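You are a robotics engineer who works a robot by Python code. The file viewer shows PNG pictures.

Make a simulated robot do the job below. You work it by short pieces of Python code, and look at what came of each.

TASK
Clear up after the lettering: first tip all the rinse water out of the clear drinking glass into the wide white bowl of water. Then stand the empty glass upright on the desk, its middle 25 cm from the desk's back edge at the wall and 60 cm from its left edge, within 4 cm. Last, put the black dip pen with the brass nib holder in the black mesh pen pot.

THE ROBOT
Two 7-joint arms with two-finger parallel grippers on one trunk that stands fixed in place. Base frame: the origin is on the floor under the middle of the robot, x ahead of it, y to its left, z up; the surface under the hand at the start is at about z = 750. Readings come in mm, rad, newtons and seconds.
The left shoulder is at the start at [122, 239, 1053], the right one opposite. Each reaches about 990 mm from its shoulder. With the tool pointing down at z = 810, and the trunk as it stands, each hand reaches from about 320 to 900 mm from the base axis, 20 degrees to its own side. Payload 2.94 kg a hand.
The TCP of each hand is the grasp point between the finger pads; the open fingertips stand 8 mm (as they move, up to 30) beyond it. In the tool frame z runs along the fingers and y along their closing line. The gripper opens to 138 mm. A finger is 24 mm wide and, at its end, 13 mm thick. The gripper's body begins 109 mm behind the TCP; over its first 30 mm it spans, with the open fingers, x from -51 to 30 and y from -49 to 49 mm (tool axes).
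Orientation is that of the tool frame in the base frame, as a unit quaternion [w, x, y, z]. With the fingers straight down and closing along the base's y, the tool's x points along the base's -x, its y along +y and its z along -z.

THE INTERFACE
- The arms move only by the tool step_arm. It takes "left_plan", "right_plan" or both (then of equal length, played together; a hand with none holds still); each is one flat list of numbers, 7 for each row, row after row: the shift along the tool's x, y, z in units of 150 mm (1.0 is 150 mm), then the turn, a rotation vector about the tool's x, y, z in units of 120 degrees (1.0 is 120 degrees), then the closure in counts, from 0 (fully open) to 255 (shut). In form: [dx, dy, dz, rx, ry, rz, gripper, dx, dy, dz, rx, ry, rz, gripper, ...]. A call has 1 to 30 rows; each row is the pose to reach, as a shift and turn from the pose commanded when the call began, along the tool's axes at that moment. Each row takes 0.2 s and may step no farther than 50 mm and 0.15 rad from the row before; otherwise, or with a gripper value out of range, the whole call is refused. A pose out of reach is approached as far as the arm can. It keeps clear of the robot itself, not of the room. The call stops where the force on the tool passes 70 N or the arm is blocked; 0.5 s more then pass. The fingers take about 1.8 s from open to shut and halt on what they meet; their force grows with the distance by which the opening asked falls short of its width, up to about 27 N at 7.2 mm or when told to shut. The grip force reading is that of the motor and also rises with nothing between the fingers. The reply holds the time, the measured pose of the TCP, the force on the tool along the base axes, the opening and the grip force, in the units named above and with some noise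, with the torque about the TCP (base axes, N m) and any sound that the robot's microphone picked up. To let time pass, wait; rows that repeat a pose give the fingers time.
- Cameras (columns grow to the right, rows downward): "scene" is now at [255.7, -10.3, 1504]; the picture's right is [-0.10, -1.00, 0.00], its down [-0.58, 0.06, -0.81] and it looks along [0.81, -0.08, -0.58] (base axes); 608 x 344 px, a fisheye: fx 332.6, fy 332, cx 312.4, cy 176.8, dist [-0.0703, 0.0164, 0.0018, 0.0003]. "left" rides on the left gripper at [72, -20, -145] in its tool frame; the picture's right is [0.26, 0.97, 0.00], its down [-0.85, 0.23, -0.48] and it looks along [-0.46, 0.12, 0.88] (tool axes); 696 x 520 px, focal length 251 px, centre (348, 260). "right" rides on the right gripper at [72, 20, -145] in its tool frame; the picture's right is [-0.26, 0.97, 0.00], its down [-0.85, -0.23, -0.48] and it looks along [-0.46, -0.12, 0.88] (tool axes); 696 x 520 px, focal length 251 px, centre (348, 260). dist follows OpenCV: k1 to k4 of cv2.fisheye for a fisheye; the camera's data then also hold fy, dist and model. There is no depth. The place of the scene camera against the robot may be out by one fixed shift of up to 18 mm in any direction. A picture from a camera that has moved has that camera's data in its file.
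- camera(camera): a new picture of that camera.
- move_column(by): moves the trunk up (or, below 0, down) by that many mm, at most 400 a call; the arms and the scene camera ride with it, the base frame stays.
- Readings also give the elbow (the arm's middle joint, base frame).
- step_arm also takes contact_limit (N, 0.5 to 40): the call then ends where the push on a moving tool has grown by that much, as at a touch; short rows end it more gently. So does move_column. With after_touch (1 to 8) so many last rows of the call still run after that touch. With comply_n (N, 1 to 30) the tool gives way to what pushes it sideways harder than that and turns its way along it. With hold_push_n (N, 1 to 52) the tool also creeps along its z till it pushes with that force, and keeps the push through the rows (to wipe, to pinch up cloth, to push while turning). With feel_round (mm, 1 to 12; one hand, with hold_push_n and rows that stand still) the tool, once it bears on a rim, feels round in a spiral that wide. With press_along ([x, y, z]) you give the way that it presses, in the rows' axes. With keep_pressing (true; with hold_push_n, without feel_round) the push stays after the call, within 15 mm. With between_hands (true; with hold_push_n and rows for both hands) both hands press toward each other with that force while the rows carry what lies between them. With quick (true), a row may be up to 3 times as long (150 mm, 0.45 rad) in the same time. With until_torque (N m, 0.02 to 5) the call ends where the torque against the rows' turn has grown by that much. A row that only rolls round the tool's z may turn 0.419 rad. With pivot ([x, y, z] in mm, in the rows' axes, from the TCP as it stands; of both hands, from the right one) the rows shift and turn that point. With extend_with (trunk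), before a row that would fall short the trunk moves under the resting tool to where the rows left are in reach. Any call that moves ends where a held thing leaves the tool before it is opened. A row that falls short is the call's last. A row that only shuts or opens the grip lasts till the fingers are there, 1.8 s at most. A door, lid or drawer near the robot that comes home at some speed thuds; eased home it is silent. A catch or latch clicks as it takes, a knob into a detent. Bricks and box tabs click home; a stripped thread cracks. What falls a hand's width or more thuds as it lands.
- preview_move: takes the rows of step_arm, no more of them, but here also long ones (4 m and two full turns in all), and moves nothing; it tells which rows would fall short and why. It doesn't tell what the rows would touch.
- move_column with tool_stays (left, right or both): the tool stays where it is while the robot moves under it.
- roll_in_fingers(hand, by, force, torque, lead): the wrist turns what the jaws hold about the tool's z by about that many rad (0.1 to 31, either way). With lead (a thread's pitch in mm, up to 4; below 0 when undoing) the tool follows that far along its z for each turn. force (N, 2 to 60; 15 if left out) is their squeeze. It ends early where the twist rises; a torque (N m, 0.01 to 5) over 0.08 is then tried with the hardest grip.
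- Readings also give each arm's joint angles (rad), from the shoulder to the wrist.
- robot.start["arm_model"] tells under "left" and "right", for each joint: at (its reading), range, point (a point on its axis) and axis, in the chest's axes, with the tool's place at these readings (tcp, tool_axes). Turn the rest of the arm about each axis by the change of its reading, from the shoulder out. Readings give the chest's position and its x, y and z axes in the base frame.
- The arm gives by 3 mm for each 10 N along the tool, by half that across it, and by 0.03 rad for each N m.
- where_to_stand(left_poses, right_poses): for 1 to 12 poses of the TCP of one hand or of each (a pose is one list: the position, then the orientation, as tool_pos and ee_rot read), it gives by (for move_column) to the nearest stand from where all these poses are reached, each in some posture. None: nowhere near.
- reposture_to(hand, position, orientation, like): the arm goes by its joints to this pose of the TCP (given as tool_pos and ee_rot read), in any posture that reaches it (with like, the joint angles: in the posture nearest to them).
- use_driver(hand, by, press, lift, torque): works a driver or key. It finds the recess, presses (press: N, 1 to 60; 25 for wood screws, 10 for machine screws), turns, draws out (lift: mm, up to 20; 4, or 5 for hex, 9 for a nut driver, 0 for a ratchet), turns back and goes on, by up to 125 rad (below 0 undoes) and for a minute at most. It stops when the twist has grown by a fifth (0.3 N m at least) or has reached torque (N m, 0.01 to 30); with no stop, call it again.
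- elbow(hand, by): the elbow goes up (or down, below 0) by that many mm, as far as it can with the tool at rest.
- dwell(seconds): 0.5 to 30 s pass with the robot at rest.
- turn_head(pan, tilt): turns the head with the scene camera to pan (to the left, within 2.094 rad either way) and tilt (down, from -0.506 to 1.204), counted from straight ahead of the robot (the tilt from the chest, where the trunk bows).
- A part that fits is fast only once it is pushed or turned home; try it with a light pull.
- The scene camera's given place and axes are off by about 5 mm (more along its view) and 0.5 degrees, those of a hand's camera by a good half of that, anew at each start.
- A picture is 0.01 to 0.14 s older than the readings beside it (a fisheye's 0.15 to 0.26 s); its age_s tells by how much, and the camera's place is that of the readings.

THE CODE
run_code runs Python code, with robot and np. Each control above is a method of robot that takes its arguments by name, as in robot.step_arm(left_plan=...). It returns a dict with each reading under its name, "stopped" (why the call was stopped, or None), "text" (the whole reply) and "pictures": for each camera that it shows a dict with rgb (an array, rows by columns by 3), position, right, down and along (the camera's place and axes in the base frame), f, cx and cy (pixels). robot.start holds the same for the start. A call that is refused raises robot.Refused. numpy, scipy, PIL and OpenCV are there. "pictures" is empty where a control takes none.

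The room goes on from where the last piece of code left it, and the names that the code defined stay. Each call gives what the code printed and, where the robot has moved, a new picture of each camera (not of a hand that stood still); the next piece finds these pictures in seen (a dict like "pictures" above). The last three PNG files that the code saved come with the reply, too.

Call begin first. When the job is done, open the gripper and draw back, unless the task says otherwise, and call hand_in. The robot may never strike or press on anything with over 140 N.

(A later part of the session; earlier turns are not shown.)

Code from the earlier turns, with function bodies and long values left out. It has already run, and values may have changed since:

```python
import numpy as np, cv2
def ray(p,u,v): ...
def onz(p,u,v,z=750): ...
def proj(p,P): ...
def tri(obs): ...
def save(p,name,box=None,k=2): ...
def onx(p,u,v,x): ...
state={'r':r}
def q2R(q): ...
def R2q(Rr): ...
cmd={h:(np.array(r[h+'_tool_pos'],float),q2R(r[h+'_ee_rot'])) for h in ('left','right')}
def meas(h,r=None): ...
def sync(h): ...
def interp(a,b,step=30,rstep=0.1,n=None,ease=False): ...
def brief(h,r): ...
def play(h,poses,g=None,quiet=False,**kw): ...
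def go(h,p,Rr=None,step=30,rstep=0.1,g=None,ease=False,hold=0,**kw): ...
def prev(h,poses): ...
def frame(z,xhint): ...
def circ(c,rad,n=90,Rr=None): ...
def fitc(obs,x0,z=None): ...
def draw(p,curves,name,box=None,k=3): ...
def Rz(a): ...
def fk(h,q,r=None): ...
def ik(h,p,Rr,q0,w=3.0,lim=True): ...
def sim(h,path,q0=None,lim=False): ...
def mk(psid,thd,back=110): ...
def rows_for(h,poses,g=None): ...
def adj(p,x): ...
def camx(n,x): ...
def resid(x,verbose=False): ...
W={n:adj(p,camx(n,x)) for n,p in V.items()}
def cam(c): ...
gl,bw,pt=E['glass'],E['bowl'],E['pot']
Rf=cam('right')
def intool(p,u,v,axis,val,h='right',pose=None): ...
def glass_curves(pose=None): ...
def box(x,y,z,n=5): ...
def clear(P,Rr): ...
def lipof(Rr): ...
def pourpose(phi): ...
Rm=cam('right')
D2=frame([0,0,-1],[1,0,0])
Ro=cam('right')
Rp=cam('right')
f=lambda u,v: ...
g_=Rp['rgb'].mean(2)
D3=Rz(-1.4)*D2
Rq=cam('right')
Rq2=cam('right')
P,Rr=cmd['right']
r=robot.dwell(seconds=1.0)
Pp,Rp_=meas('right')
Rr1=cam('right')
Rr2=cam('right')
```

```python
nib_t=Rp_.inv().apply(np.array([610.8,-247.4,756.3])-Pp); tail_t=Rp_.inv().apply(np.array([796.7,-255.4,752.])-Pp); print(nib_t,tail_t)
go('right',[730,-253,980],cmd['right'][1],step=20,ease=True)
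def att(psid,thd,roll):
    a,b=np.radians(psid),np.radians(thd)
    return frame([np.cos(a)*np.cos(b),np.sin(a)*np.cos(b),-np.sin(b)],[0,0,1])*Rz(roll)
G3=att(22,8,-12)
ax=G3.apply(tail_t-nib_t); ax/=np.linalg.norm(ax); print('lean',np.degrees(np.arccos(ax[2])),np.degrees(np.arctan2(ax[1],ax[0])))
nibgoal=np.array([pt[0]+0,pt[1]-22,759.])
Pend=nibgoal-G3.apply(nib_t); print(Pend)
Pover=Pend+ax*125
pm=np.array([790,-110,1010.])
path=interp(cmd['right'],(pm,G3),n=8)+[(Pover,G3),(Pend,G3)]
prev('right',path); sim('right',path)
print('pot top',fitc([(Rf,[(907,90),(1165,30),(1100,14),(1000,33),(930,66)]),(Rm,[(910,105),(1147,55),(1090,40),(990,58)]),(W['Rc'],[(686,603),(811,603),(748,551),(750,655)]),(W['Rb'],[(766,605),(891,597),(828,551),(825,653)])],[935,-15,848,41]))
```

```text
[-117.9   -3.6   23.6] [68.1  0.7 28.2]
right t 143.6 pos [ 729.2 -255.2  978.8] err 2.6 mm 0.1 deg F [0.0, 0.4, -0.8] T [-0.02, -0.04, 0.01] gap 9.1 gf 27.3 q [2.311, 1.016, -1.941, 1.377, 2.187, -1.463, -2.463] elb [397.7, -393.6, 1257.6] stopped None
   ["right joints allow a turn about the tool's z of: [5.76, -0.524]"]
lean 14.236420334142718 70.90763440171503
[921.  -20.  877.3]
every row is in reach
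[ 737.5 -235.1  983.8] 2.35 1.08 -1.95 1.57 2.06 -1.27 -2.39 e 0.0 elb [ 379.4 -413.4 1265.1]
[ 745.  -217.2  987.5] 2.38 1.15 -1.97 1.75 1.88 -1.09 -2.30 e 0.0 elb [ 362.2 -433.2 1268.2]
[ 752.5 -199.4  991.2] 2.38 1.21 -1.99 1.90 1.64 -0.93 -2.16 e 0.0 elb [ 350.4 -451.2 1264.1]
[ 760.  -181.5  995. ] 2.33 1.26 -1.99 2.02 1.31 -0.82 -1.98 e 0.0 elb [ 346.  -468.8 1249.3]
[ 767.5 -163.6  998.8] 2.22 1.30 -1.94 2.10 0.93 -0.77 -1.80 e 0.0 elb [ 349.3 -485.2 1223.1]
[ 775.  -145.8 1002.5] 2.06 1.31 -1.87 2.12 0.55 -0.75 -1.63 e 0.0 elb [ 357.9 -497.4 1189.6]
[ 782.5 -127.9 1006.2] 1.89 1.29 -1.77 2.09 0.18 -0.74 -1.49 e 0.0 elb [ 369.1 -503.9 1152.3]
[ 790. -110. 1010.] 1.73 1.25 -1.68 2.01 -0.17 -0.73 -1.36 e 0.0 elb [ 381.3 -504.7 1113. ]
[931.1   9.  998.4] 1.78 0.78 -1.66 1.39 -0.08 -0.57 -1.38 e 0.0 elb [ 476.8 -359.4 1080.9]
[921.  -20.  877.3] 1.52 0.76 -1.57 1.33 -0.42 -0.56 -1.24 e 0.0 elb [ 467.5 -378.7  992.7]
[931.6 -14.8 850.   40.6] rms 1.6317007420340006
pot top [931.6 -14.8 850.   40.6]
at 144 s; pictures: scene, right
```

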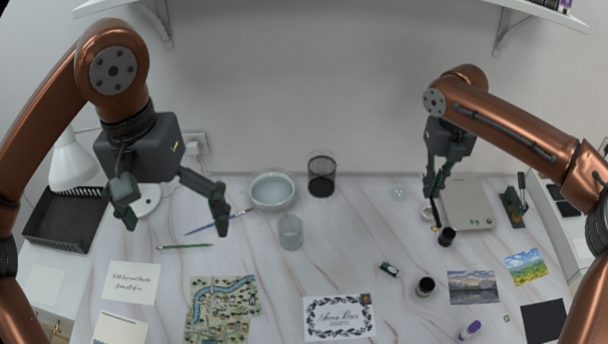

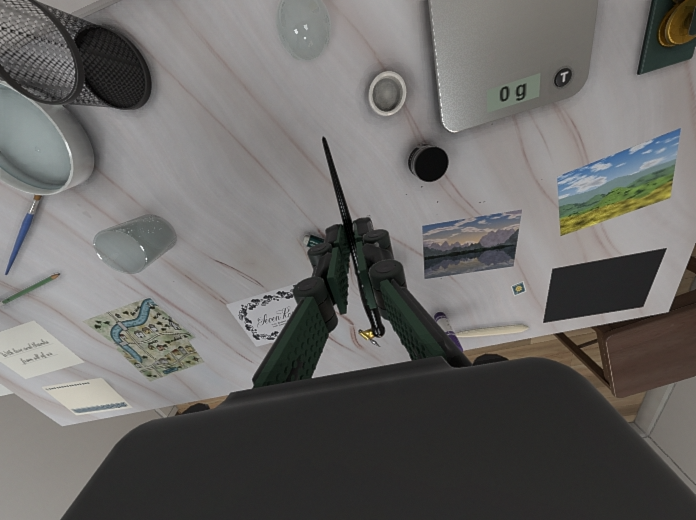

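```python
pt=np.array([933.,-15,850,41])
go('right',pm,G3,step=20,rstep=0.08,ease=True)
Pover=np.array([pt[0],pt[1]-5,876.])-G3.apply(nib_t)
go('right',Pover,G3,step=15,ease=True,hold=3)
def pen_curve():
    P,Rr=meas('right'); return np.array([P+Rr.apply(nib_t+(tail_t-nib_t)*t) for t in np.linspace(0,1,12)])
pc=[circ(pt[:3],pt[3],40),circ([pt[0],pt[1],755],pt[3],40),pen_curve()]
Rs=cam('right'); draw(Rs,pc,'a.png',(230,100,500,400),4)
Ls=cam('left'); draw(Ls,pc,'b.png',(110,260,290,420),6)
Ss=cam('scene'); draw(Ss,pc,'c.png',(260,80,400,220),6)
```

```text
right t 149.7 pos [ 790.4 -112.3 1011. ] err 2.5 mm 0.5 deg F [0.6, 0.1, 0.0] T [-0.01, 0.02, 0.01] gap 9.1 gf 26.6 q [1.824, 1.26, -1.787, 2.011, -0.218, -0.724, -1.271] elb [380.4, -501.2, 1132.8] stopped None
   ["right joints allow a turn about the tool's z of: [6.283, -2.443]"]
right t 153.8 pos [919.9  -4.3 995.4] err 2.1 mm 0.4 deg F [0.2, -0.4, -0.4] T [-0.03, 0.01, -0.04] gap 9.1 gf 26.4 q [1.833, 0.834, -1.759, 1.459, -0.133, -0.588, -1.258] elb [471.3, -372.9, 1101.9] stopped None
   ["right joints allow a turn about the tool's z of: [6.283, -2.618]"]
at 154 s; pictures: scene, right, a.png, b.png, c.png
```

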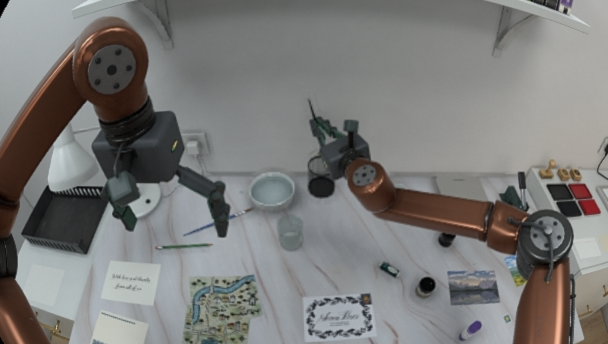

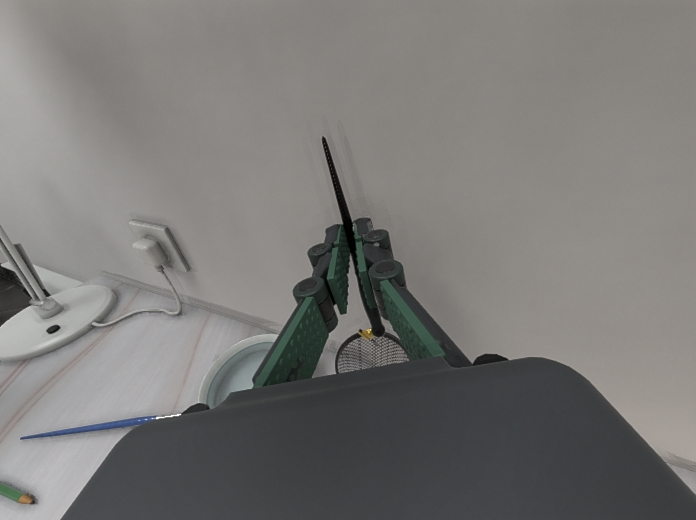

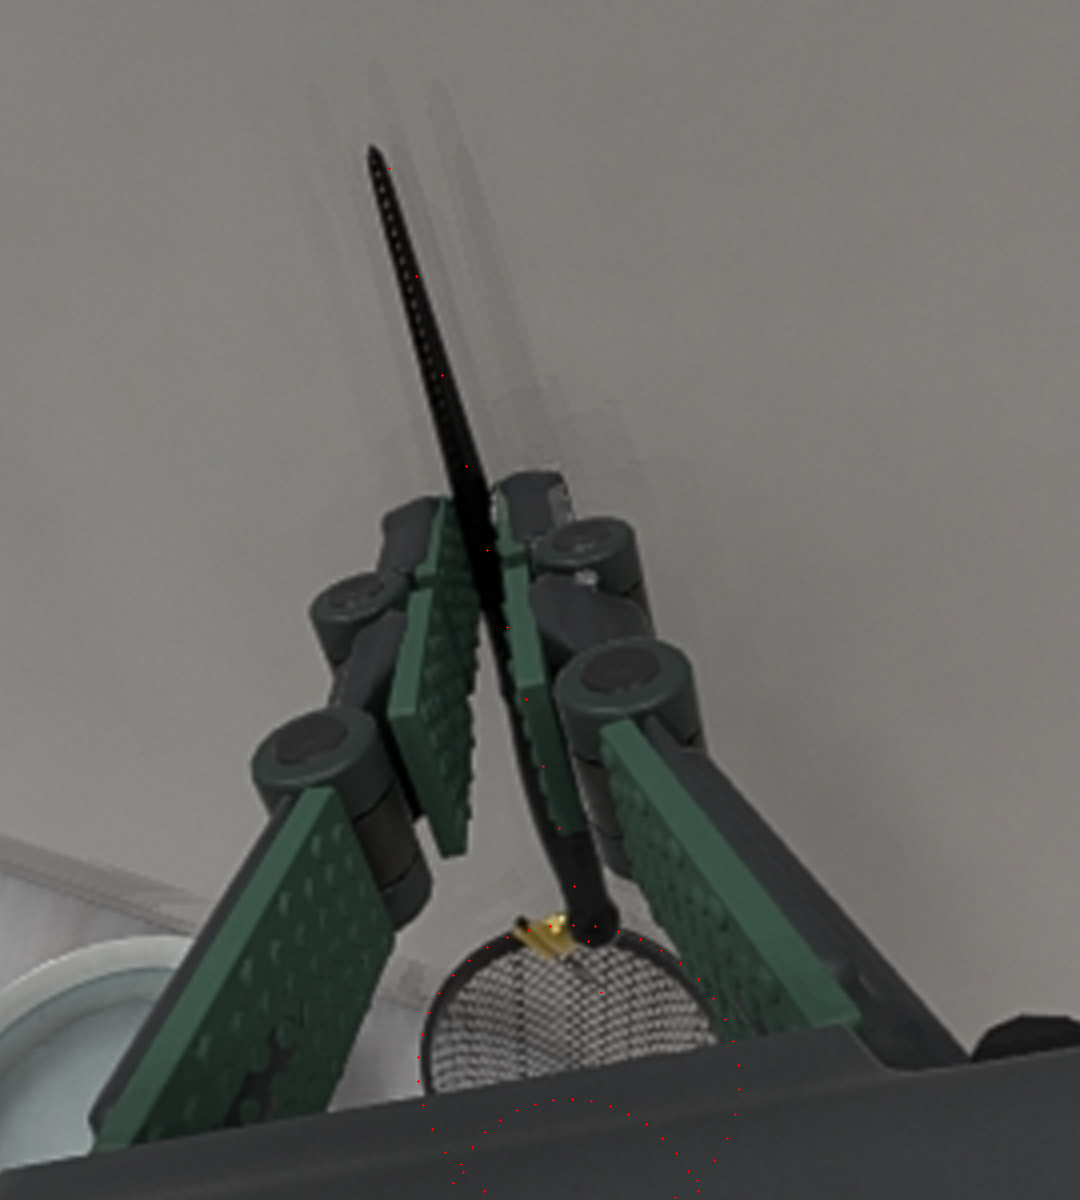

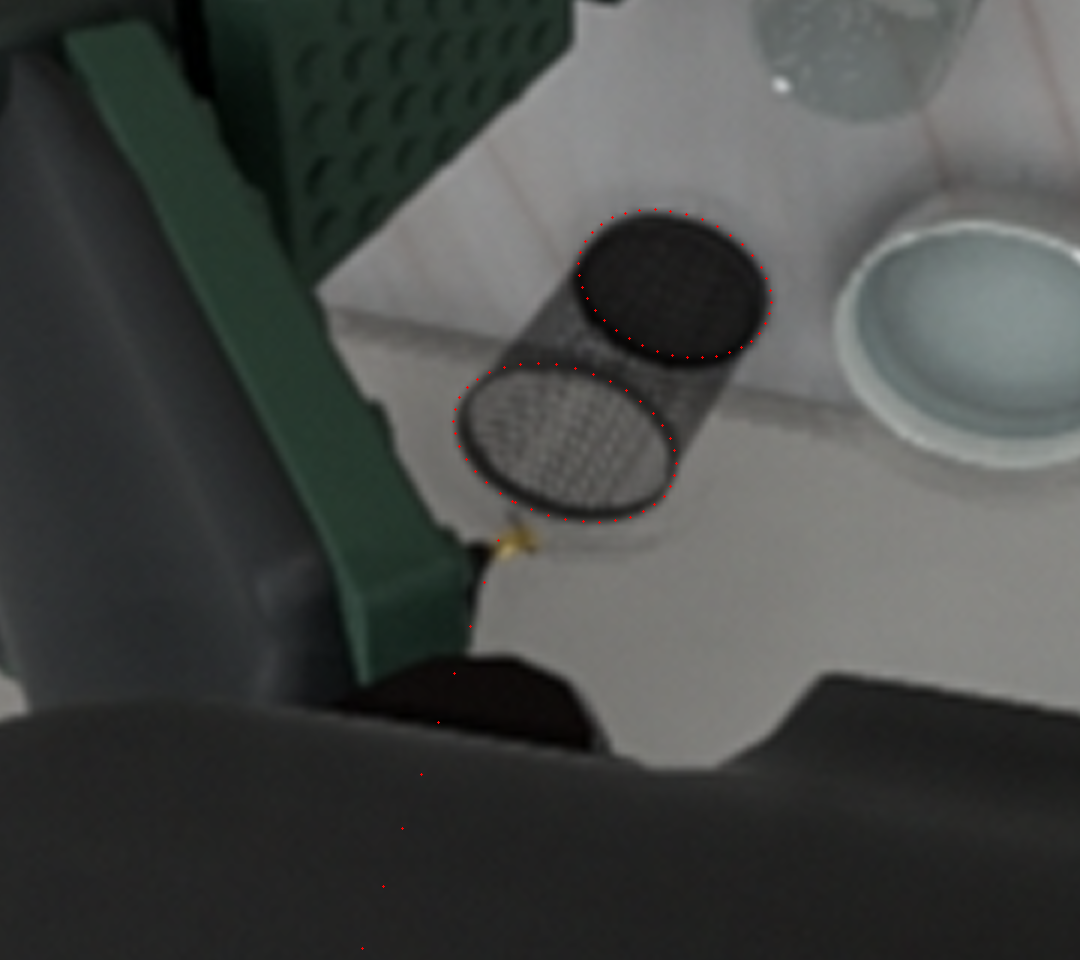

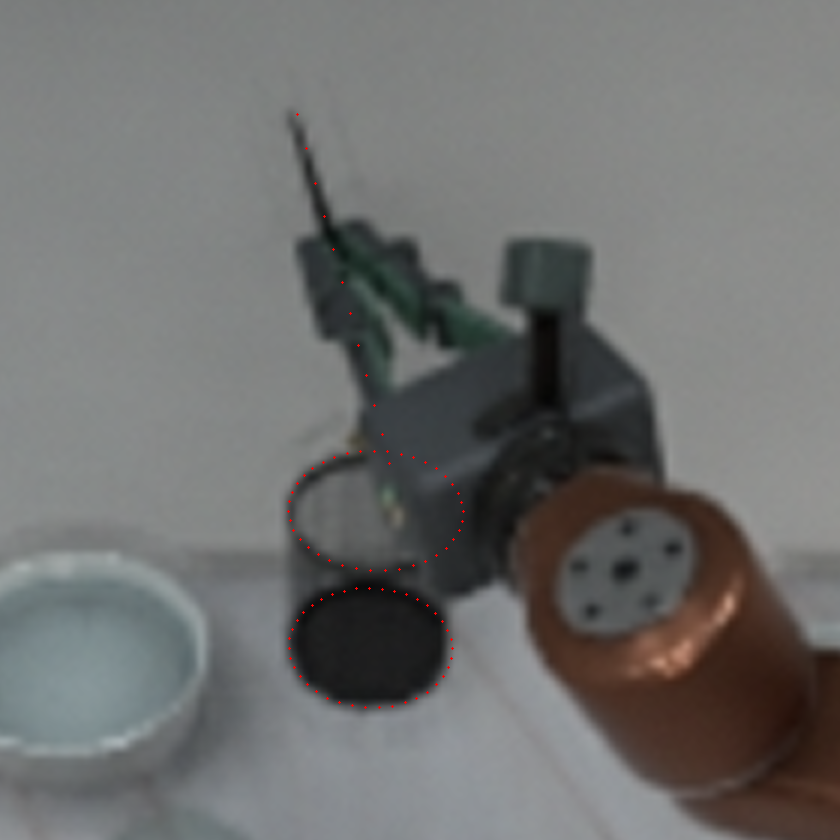

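```python
Pmid=np.array([pt[0],pt[1]-16,790.])-G3.apply(nib_t)
r=go('right',Pmid,G3,step=5,contact_limit=2.5)
if not r['stopped']:
    Pend=np.array([pt[0]+1,pt[1]-21,760.])-G3.apply(nib_t)
    r=go('right',Pend,G3,step=2,contact_limit=2.5)
r=robot.dwell(seconds=0.8); state['r']=r; brief('right',r)
print('nib',pen_curve()[0])
pc=[circ(pt[:3],pt[3],40),pen_curve()]
Rt=cam('right'); draw(Rt,pc,'a.png',(230,100,500,400),4)
Lt=cam('left'); draw(Lt,pc,'b.png',(110,260,290,420),6)
```

```text
right t 157.9 pos [919.5 -16.4 910.3] err 3.2 mm 0.4 deg F [0.0, -0.1, 0.4] T [-0.02, 0.0, 0.0] gap 9.1 gf 27.2 q [1.663, 0.792, -1.717, 1.381, -0.356, -0.59, -1.147] elb [475.0, -377.2, 1037.9] stopped None
   ["right joints allow a turn about the tool's z of: [6.283, -2.618]"]
right t 161.7 pos [919.4 -20.1 879.3] err 1.4 mm 0.4 deg F [0.9, 0.4, 0.1] T [0.0, 0.0, 0.0] gap 9.1 gf 26.2 q [1.602, 0.773, -1.695, 1.34, -0.435, -0.583, -1.112] elb [471.4, -373.0, 1013.4] stopped None
   ["right joints allow a turn about the tool's z of: [6.283, -2.618]"]
right t 162.5 pos [919.5 -20.2 879.5] err 1.6 mm 0.4 deg F [0.1, -0.3, 0.5] T [0.02, 0.03, -0.01] gap 9.1 gf 26.7 q [1.602, 0.773, -1.695, 1.34, -0.433, -0.583, -1.112] elb [472.2, -373.1, 1017.8] stopped None
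nib [934.6 -36.7 761.3]
at 162 s; pictures: scene, right, a.png, b.png
```

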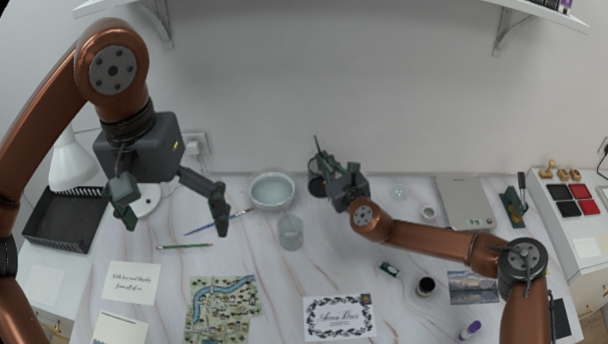

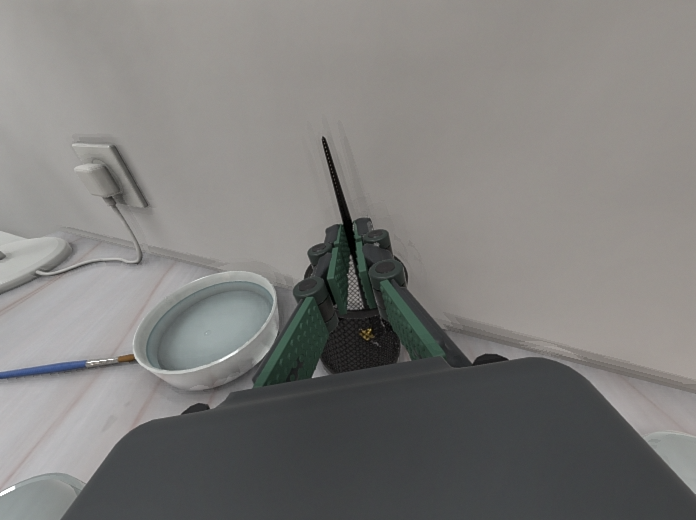

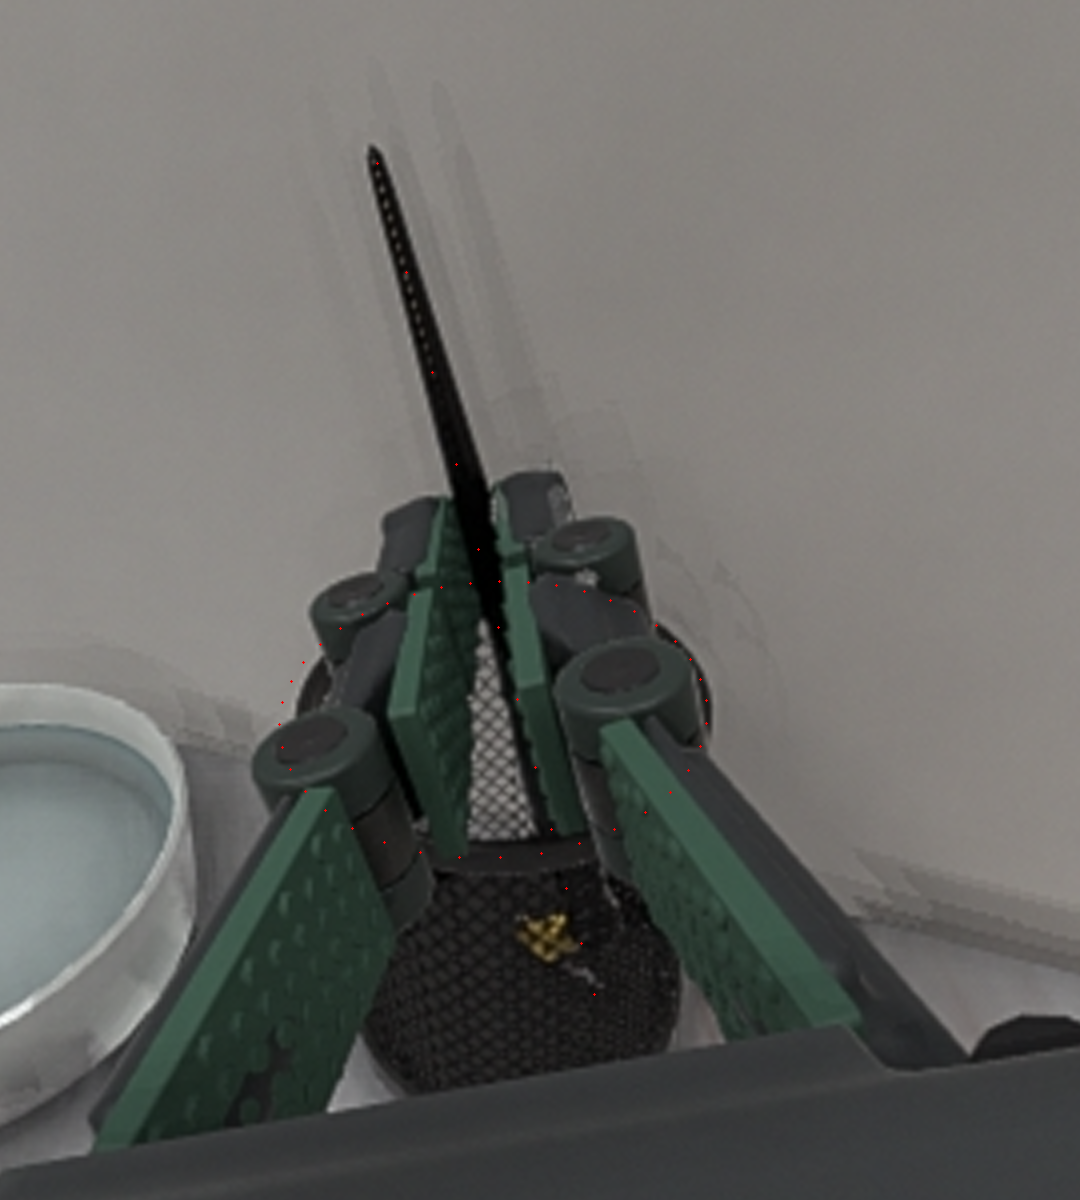

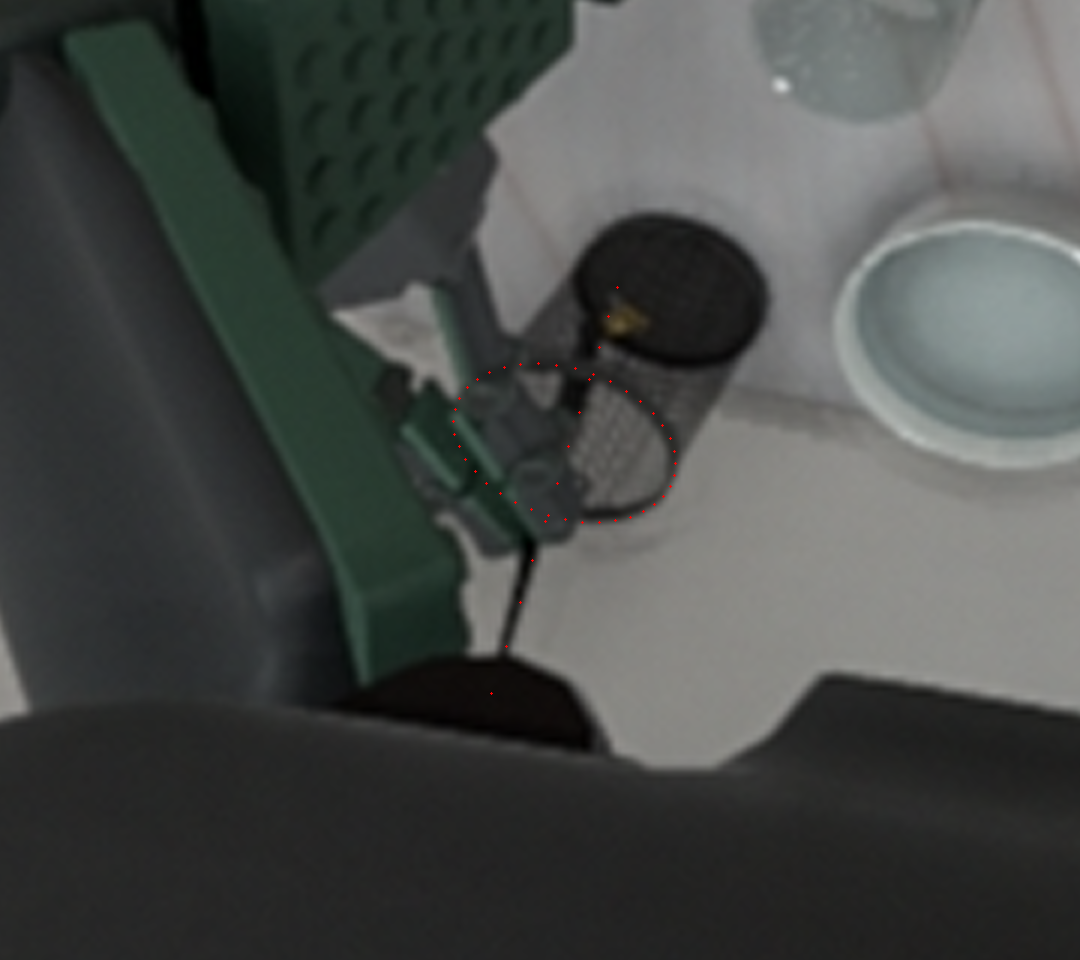

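```python
r=go('right',cmd['right'][0]+[0,0,-4.0],G3,step=0.8,contact_limit=2.0)
print('nib',pen_curve()[0])
r=play('right',[cmd['right']]*5,g=215)
r=robot.dwell(seconds=1.5); state['r']=r; brief('right',r)
Ru=cam('right'); save(Ru,'a.png',(200,100,500,400),3.5)
Lu=cam('left'); save(Lu,'b.png',(110,260,290,420),5)
```

```text
right t 163.8 pos [921.3 -19.9 873.8] err 2.0 mm 0.4 deg F [0.5, 0.4, -0.6] T [0.03, 0.02, 0.02] gap 9.1 gf 26.7 q [1.593, 0.768, -1.691, 1.332, -0.443, -0.583, -1.107] elb [473.1, -374.1, 1015.8] stopped None
   ["right joints allow a turn about the tool's z of: [6.283, -2.618]"]
nib [936.5 -36.5 755.6]
right t 165.4 pos [919.7 -20.6 874.5] err 1.4 mm 0.4 deg F [0.1, 0.3, 0.2] T [0.02, 0.01, 0.03] gap 21.6 gf 0.1 q [1.593, 0.766, -1.689, 1.328, -0.445, -0.581, -1.107] elb [473.1, -374.1, 1015.8] stopped None
   ["right joints allow a turn about the tool's z of: [6.283, -2.618]"]
right t 166.9 pos [919.7 -20.6 874.6] err 1.5 mm 0.4 deg F [-1.4, 0.7, 0.0] T [-0.01, 0.0, -0.04] gap 21.6 gf 0.0 q [1.593, 0.766, -1.689, 1.328, -0.445, -0.581, -1.107] elb [473.1, -374.1, 1015.8] stopped None
at 167 s; pictures: scene, right, a.png, b.png
```

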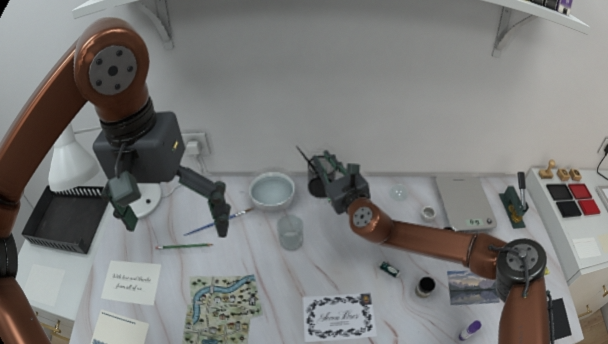

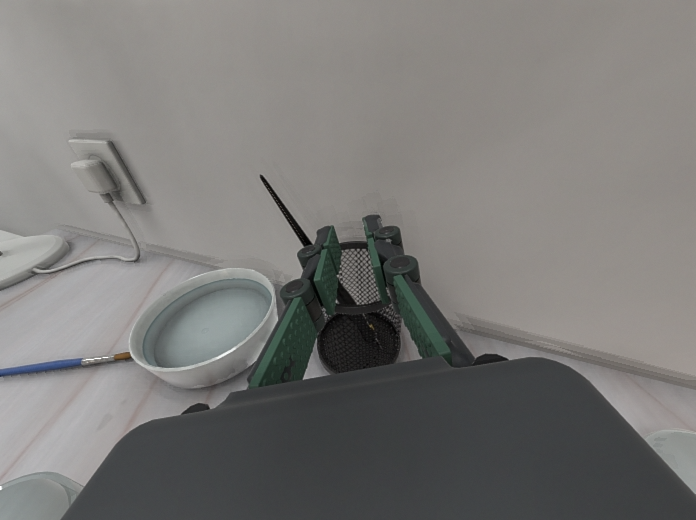

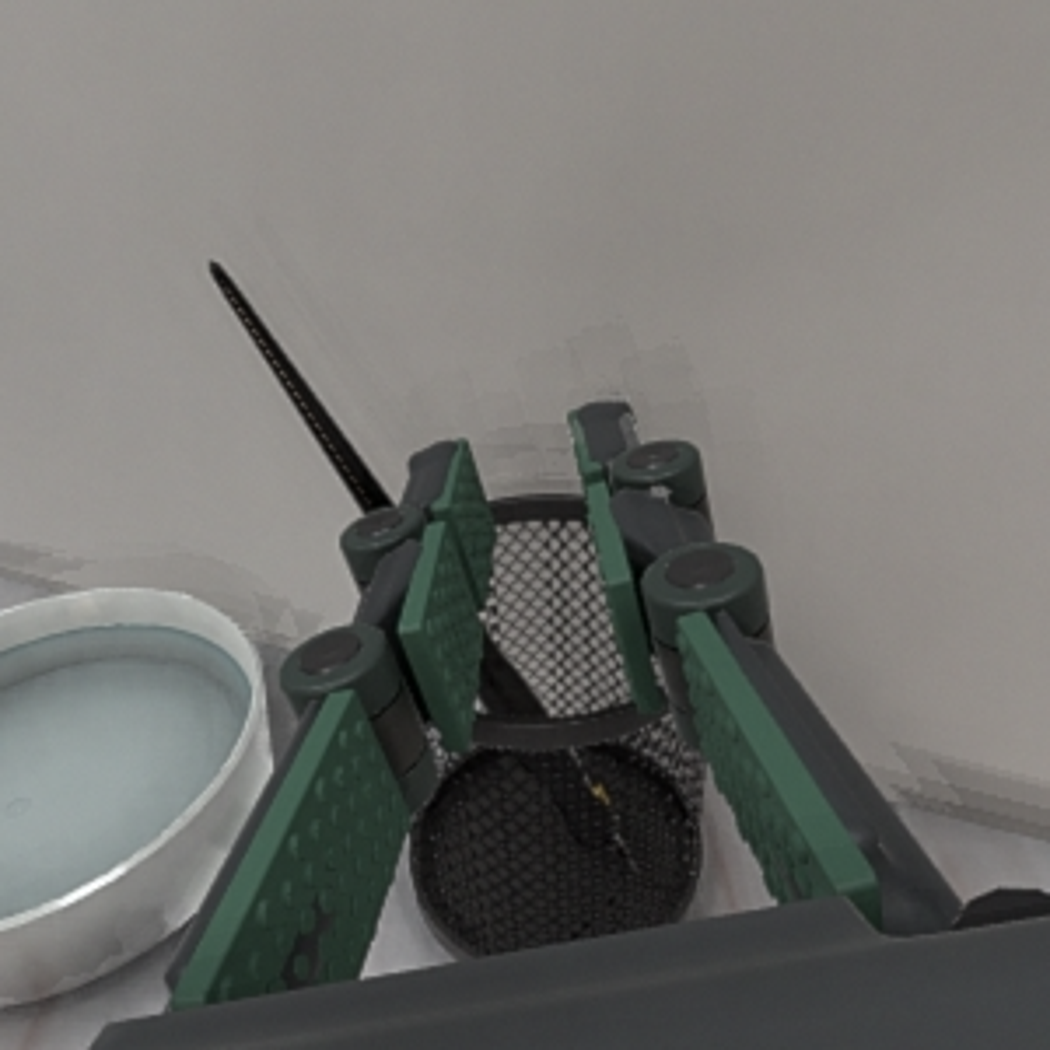

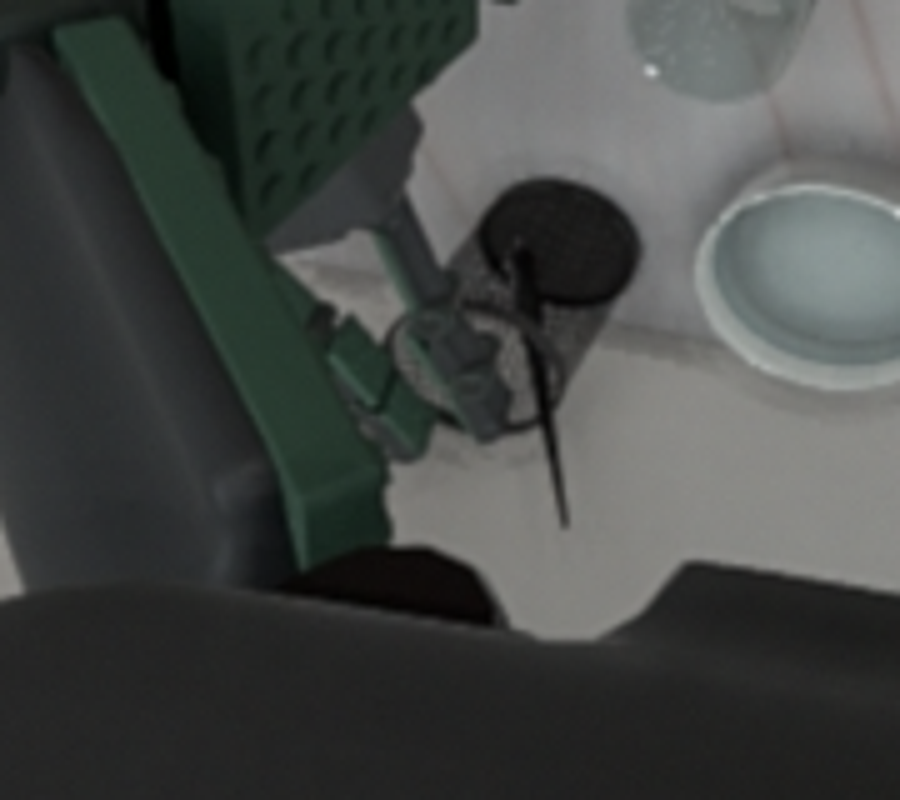

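```python
z3=G3.apply([0,0,1])
go('right',cmd['right'][0]-60*z3+[0,0,12],G3,step=8,ease=True)
G4=att(30,40,0)
go('right',[790,-70,950],G4,step=15,rstep=0.08,ease=True,g=0,hold=3)
r=robot.dwell(seconds=3); state['r']=r; brief('right',r)
Rv=cam('right'); save(Rv,'a.png')
Sv=cam('scene'); save(Sv,'b.png',(200,110,400,270),6)
```

```text
right t 169.6 pos [865.5 -43.3 894.8] err 2.2 mm 0.3 deg F [-0.1, 0.7, -1.0] T [0.02, 0.02, 0.01] gap 21.6 gf 0.0 q [1.616, 0.916, -1.717, 1.614, -0.387, -0.709, -1.175] elb [454.1, -422.5, 1042.4] stopped None
   ["right joints allow a turn about the tool's z of: [5.411, -2.618]"]
right t 172.7 pos [790.6 -71.1 951.6] err 2.0 mm 0.4 deg F [-0.7, 0.9, 0.6] T [-0.02, 0.01, 0.0] gap 138.0 gf 0.0 q [2.354, 1.044, -2.258, 1.927, 0.829, -0.346, -1.628] elb [386.4, -406.7, 1259.6] stopped None
   ["right joints allow a turn about the tool's z of: [6.283, -2.094]"]
right t 175.7 pos [790.7 -71.1 951.5] err 2.0 mm 0.5 deg F [0.4, 0.1, 0.9] T [0.01, -0.03, -0.03] gap 138.0 gf 0.0 q [2.354, 1.042, -2.258, 1.927, 0.829, -0.346, -1.628] elb [386.4, -406.7, 1259.6] stopped None
at 176 s; pictures: scene, right, a.png, b.png
```

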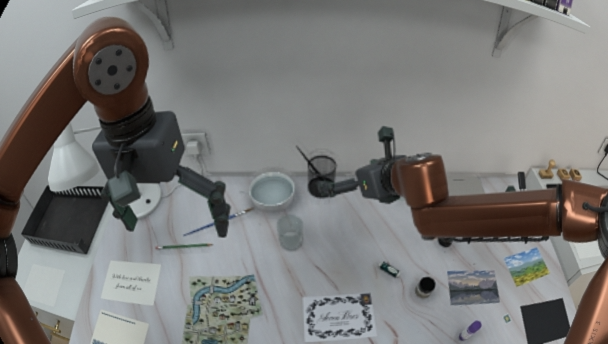

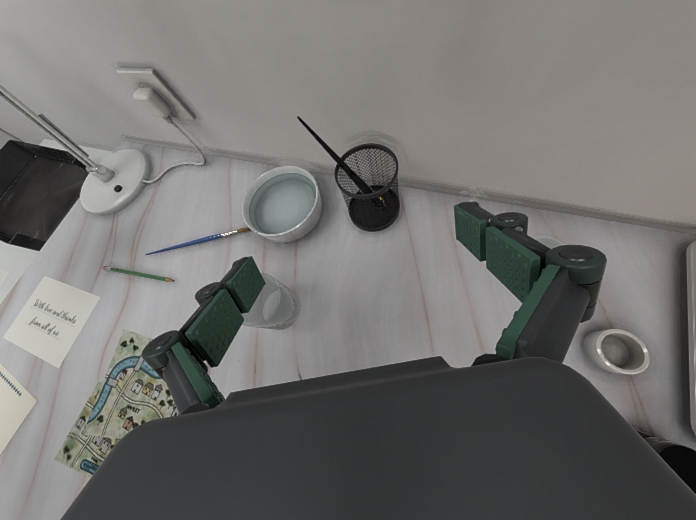

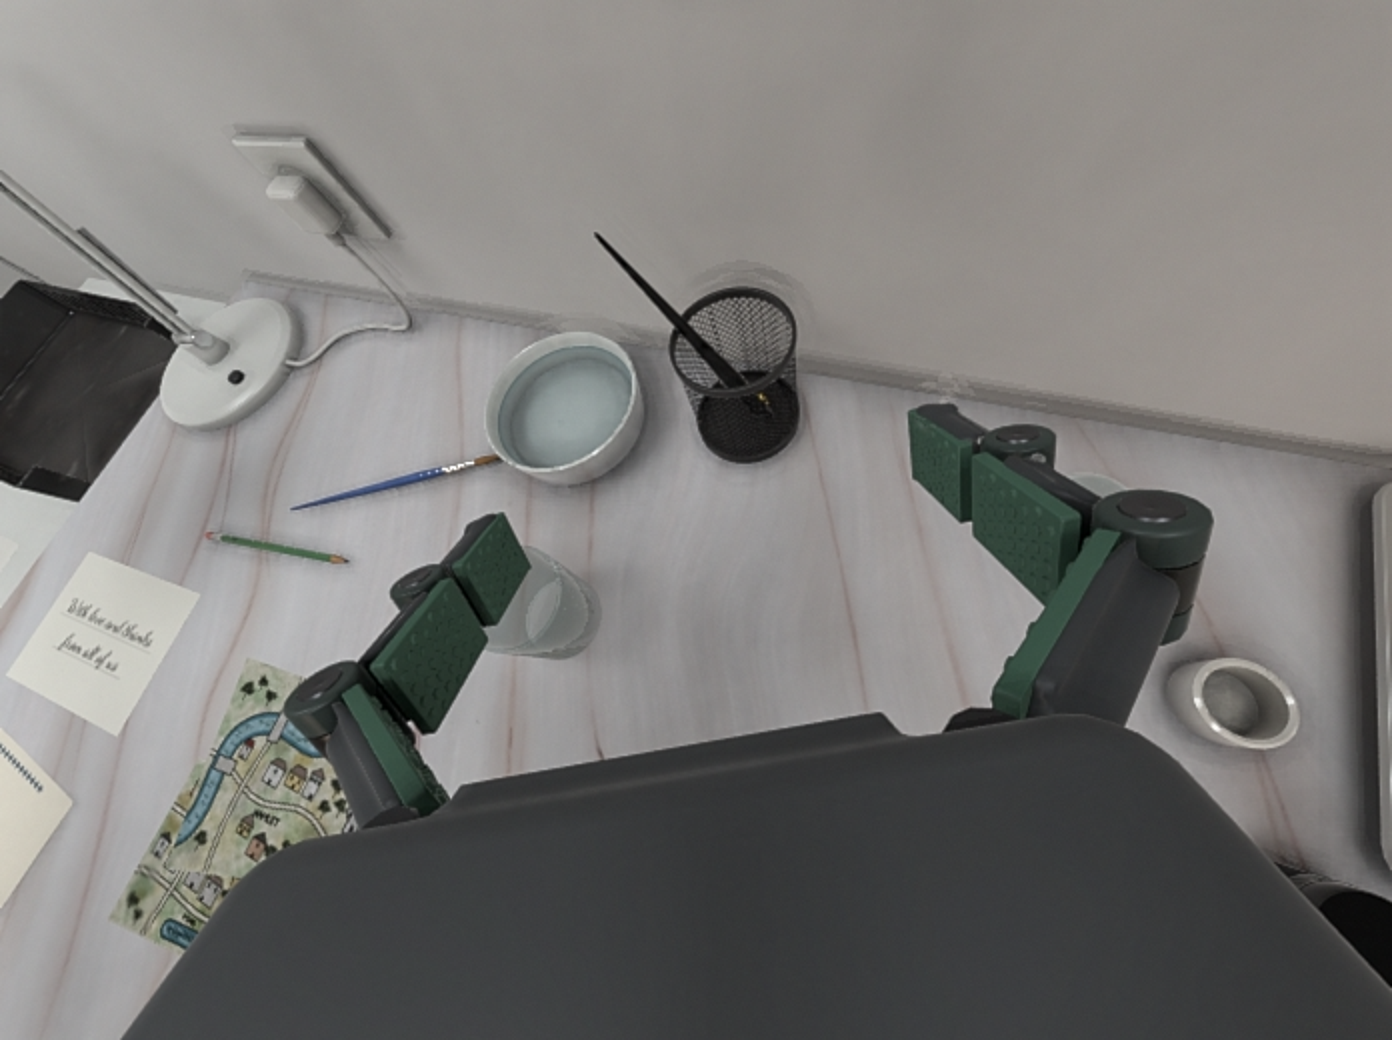

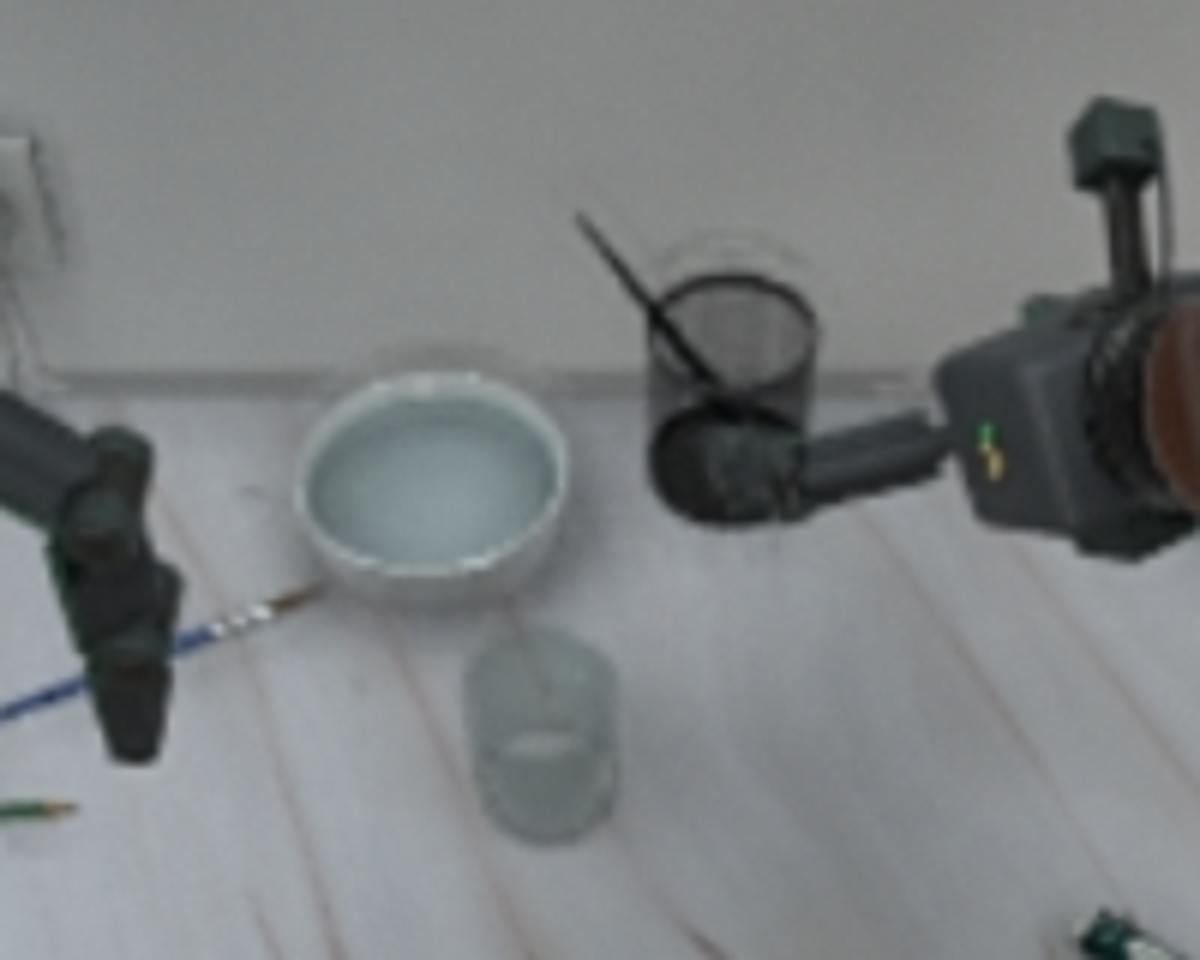

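```python
G5=att(25,48,0)
go('right',[745,70,925],G5,step=15,rstep=0.08,ease=True,hold=3)
Rw=cam('right'); save(Rw,'a.png',(200,70,480,380),4)
draw(Rw,[circ([741,67,825.5],34.2,40),circ([741,67,751],28.5,40),circ(bw[:3],bw[3],40),circ(pt[:3],pt[3],40)],'b.png',None,2)
```

```text
right t 179.4 pos [745.5  69.3 926.8] err 2.0 mm 0.4 deg F [0.5, -0.6, 0.9] T [0.05, 0.01, 0.0] gap 138.0 gf 0.1 q [2.445, 0.682, -2.187, 1.88, 1.134, -0.531, -1.513] elb [414.7, -270.2, 1285.6] stopped None
   ["right joints allow a turn about the tool's z of: [6.109, -1.92]"]
at 179 s; pictures: scene, right, a.png, b.png
```

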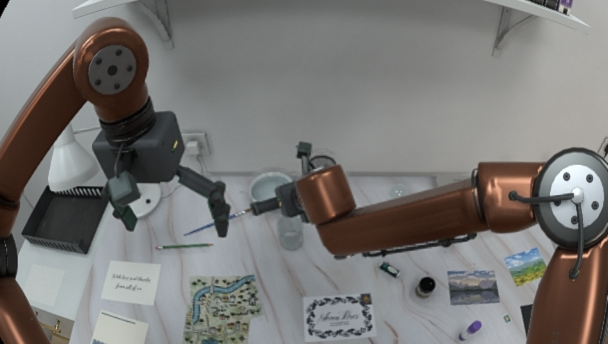

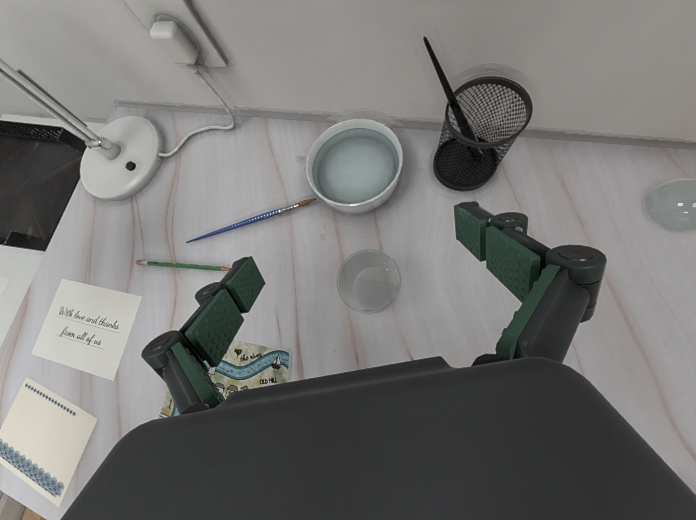

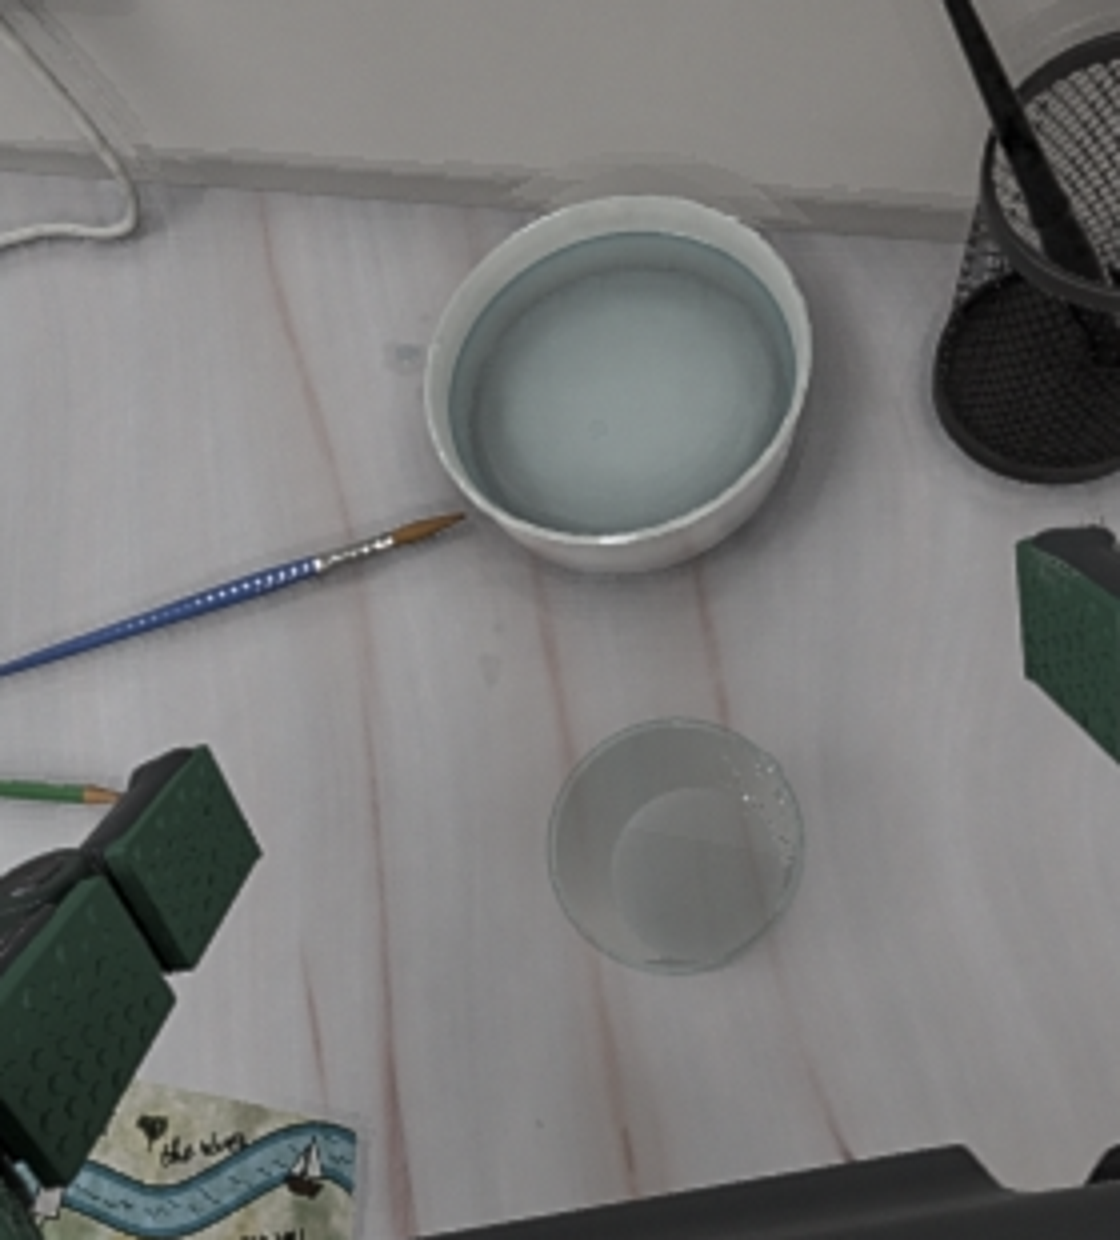

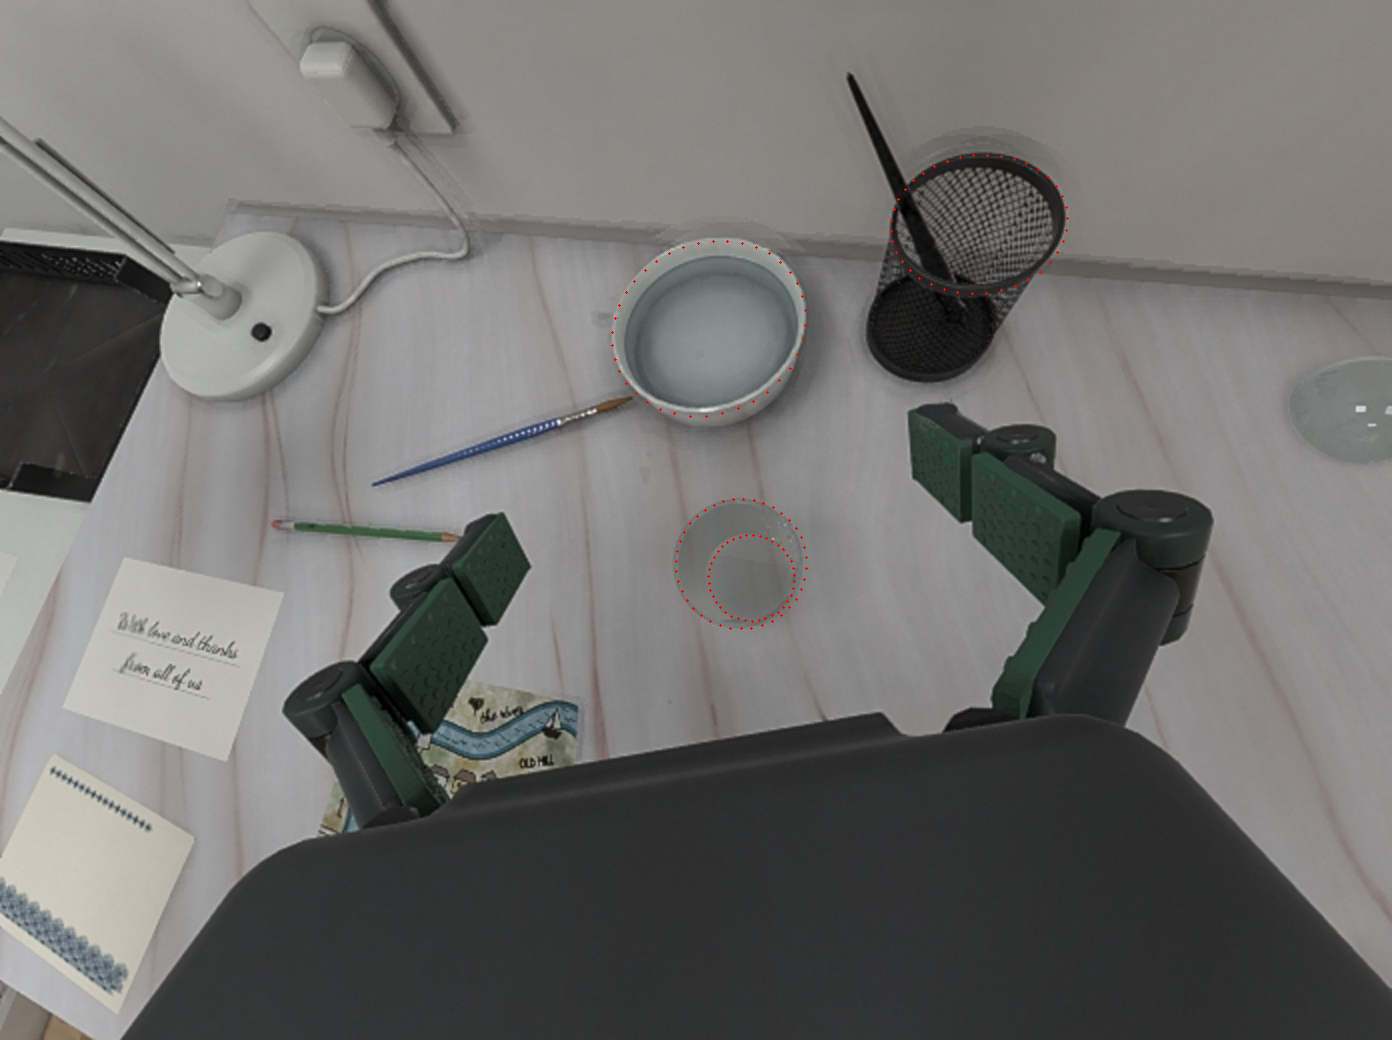

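```python
gc=fitc([(Rw,[(674,565),(802,563),(738,499),(738,626),(693,519),(783,608)])],[741,67,825,34],z=825.5)
be=np.array([onz(Rw,u/2,v/2,751) for u,v in [(520,234),(850,257),(1150,282),(300,219)]])
le=np.array([onz(Rw,u/2,v/2,751) for u,v in [(92,502),(60,575),(150,385),(215,243)]])
print(be,le); print('from back',be[:,0].mean()-gc[0],'from left',le[:,1].mean()-gc[1])
go('right',[700,-60,1000],G5,step=20,ease=True)
go('right',[660,-230,1030],att(15,65,0),step=20,rstep=0.08,ease=True)
r=robot.dwell(seconds=2); state['r']=r; brief('right',r)
robot.turn_head(pan=0.0,tilt=0.95)
save(cam('scene'),'a.png')
```

```text
[741.3  68.8 824.5  33.6] rms 0.1795400039505733
[[ 988.4  327.2  751. ]
 [ 989.7   47.   751. ]
 [ 987.5 -145.4  751. ]
 [ 986.9  573.5  751. ]] [[675.6 670.5 751. ]
 [607.4 668.1 751. ]
 [794.2 666.3 751. ]
 [951.9 667.8 751. ]]
from back 246.82213953974326 from left 599.4280097207744
right t 182.4 pos [700.2 -63.2 999.9] err 3.2 mm 0.4 deg F [0.0, 0.1, -0.5] T [0.02, 0.01, 0.02] gap 138.0 gf 0.1 q [2.515, 1.121, -2.105, 2.154, 1.29, -0.665, -1.841] elb [346.0, -415.9, 1297.2] stopped None
   ["right joints allow a turn about the tool's z of: [4.887, -1.396]"]
right t 185.7 pos [ 659.6 -230.7 1028.7] err 1.5 mm 0.5 deg F [-0.6, -0.4, 0.1] T [0.02, -0.01, 0.01] gap 138.0 gf 0.1 q [2.595, 1.389, -2.04, 2.063, 1.866, -1.077, -2.344] elb [278.0, -491.3, 1281.3] stopped None
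   ["right joints allow a turn about the tool's z of: [5.411, -0.698]"]
right t 187.7 pos [ 659.9 -230.4 1029.2] err 0.9 mm 0.4 deg F [0.1, 0.4, -0.6] T [0.01, 0.0, -0.01] gap 138.0 gf 0.0 q [2.595, 1.388, -2.04, 2.061, 1.868, -1.079, -2.344] elb [278.0, -491.3, 1281.3] stopped None
at 189 s; pictures: scene, right, a.png
```

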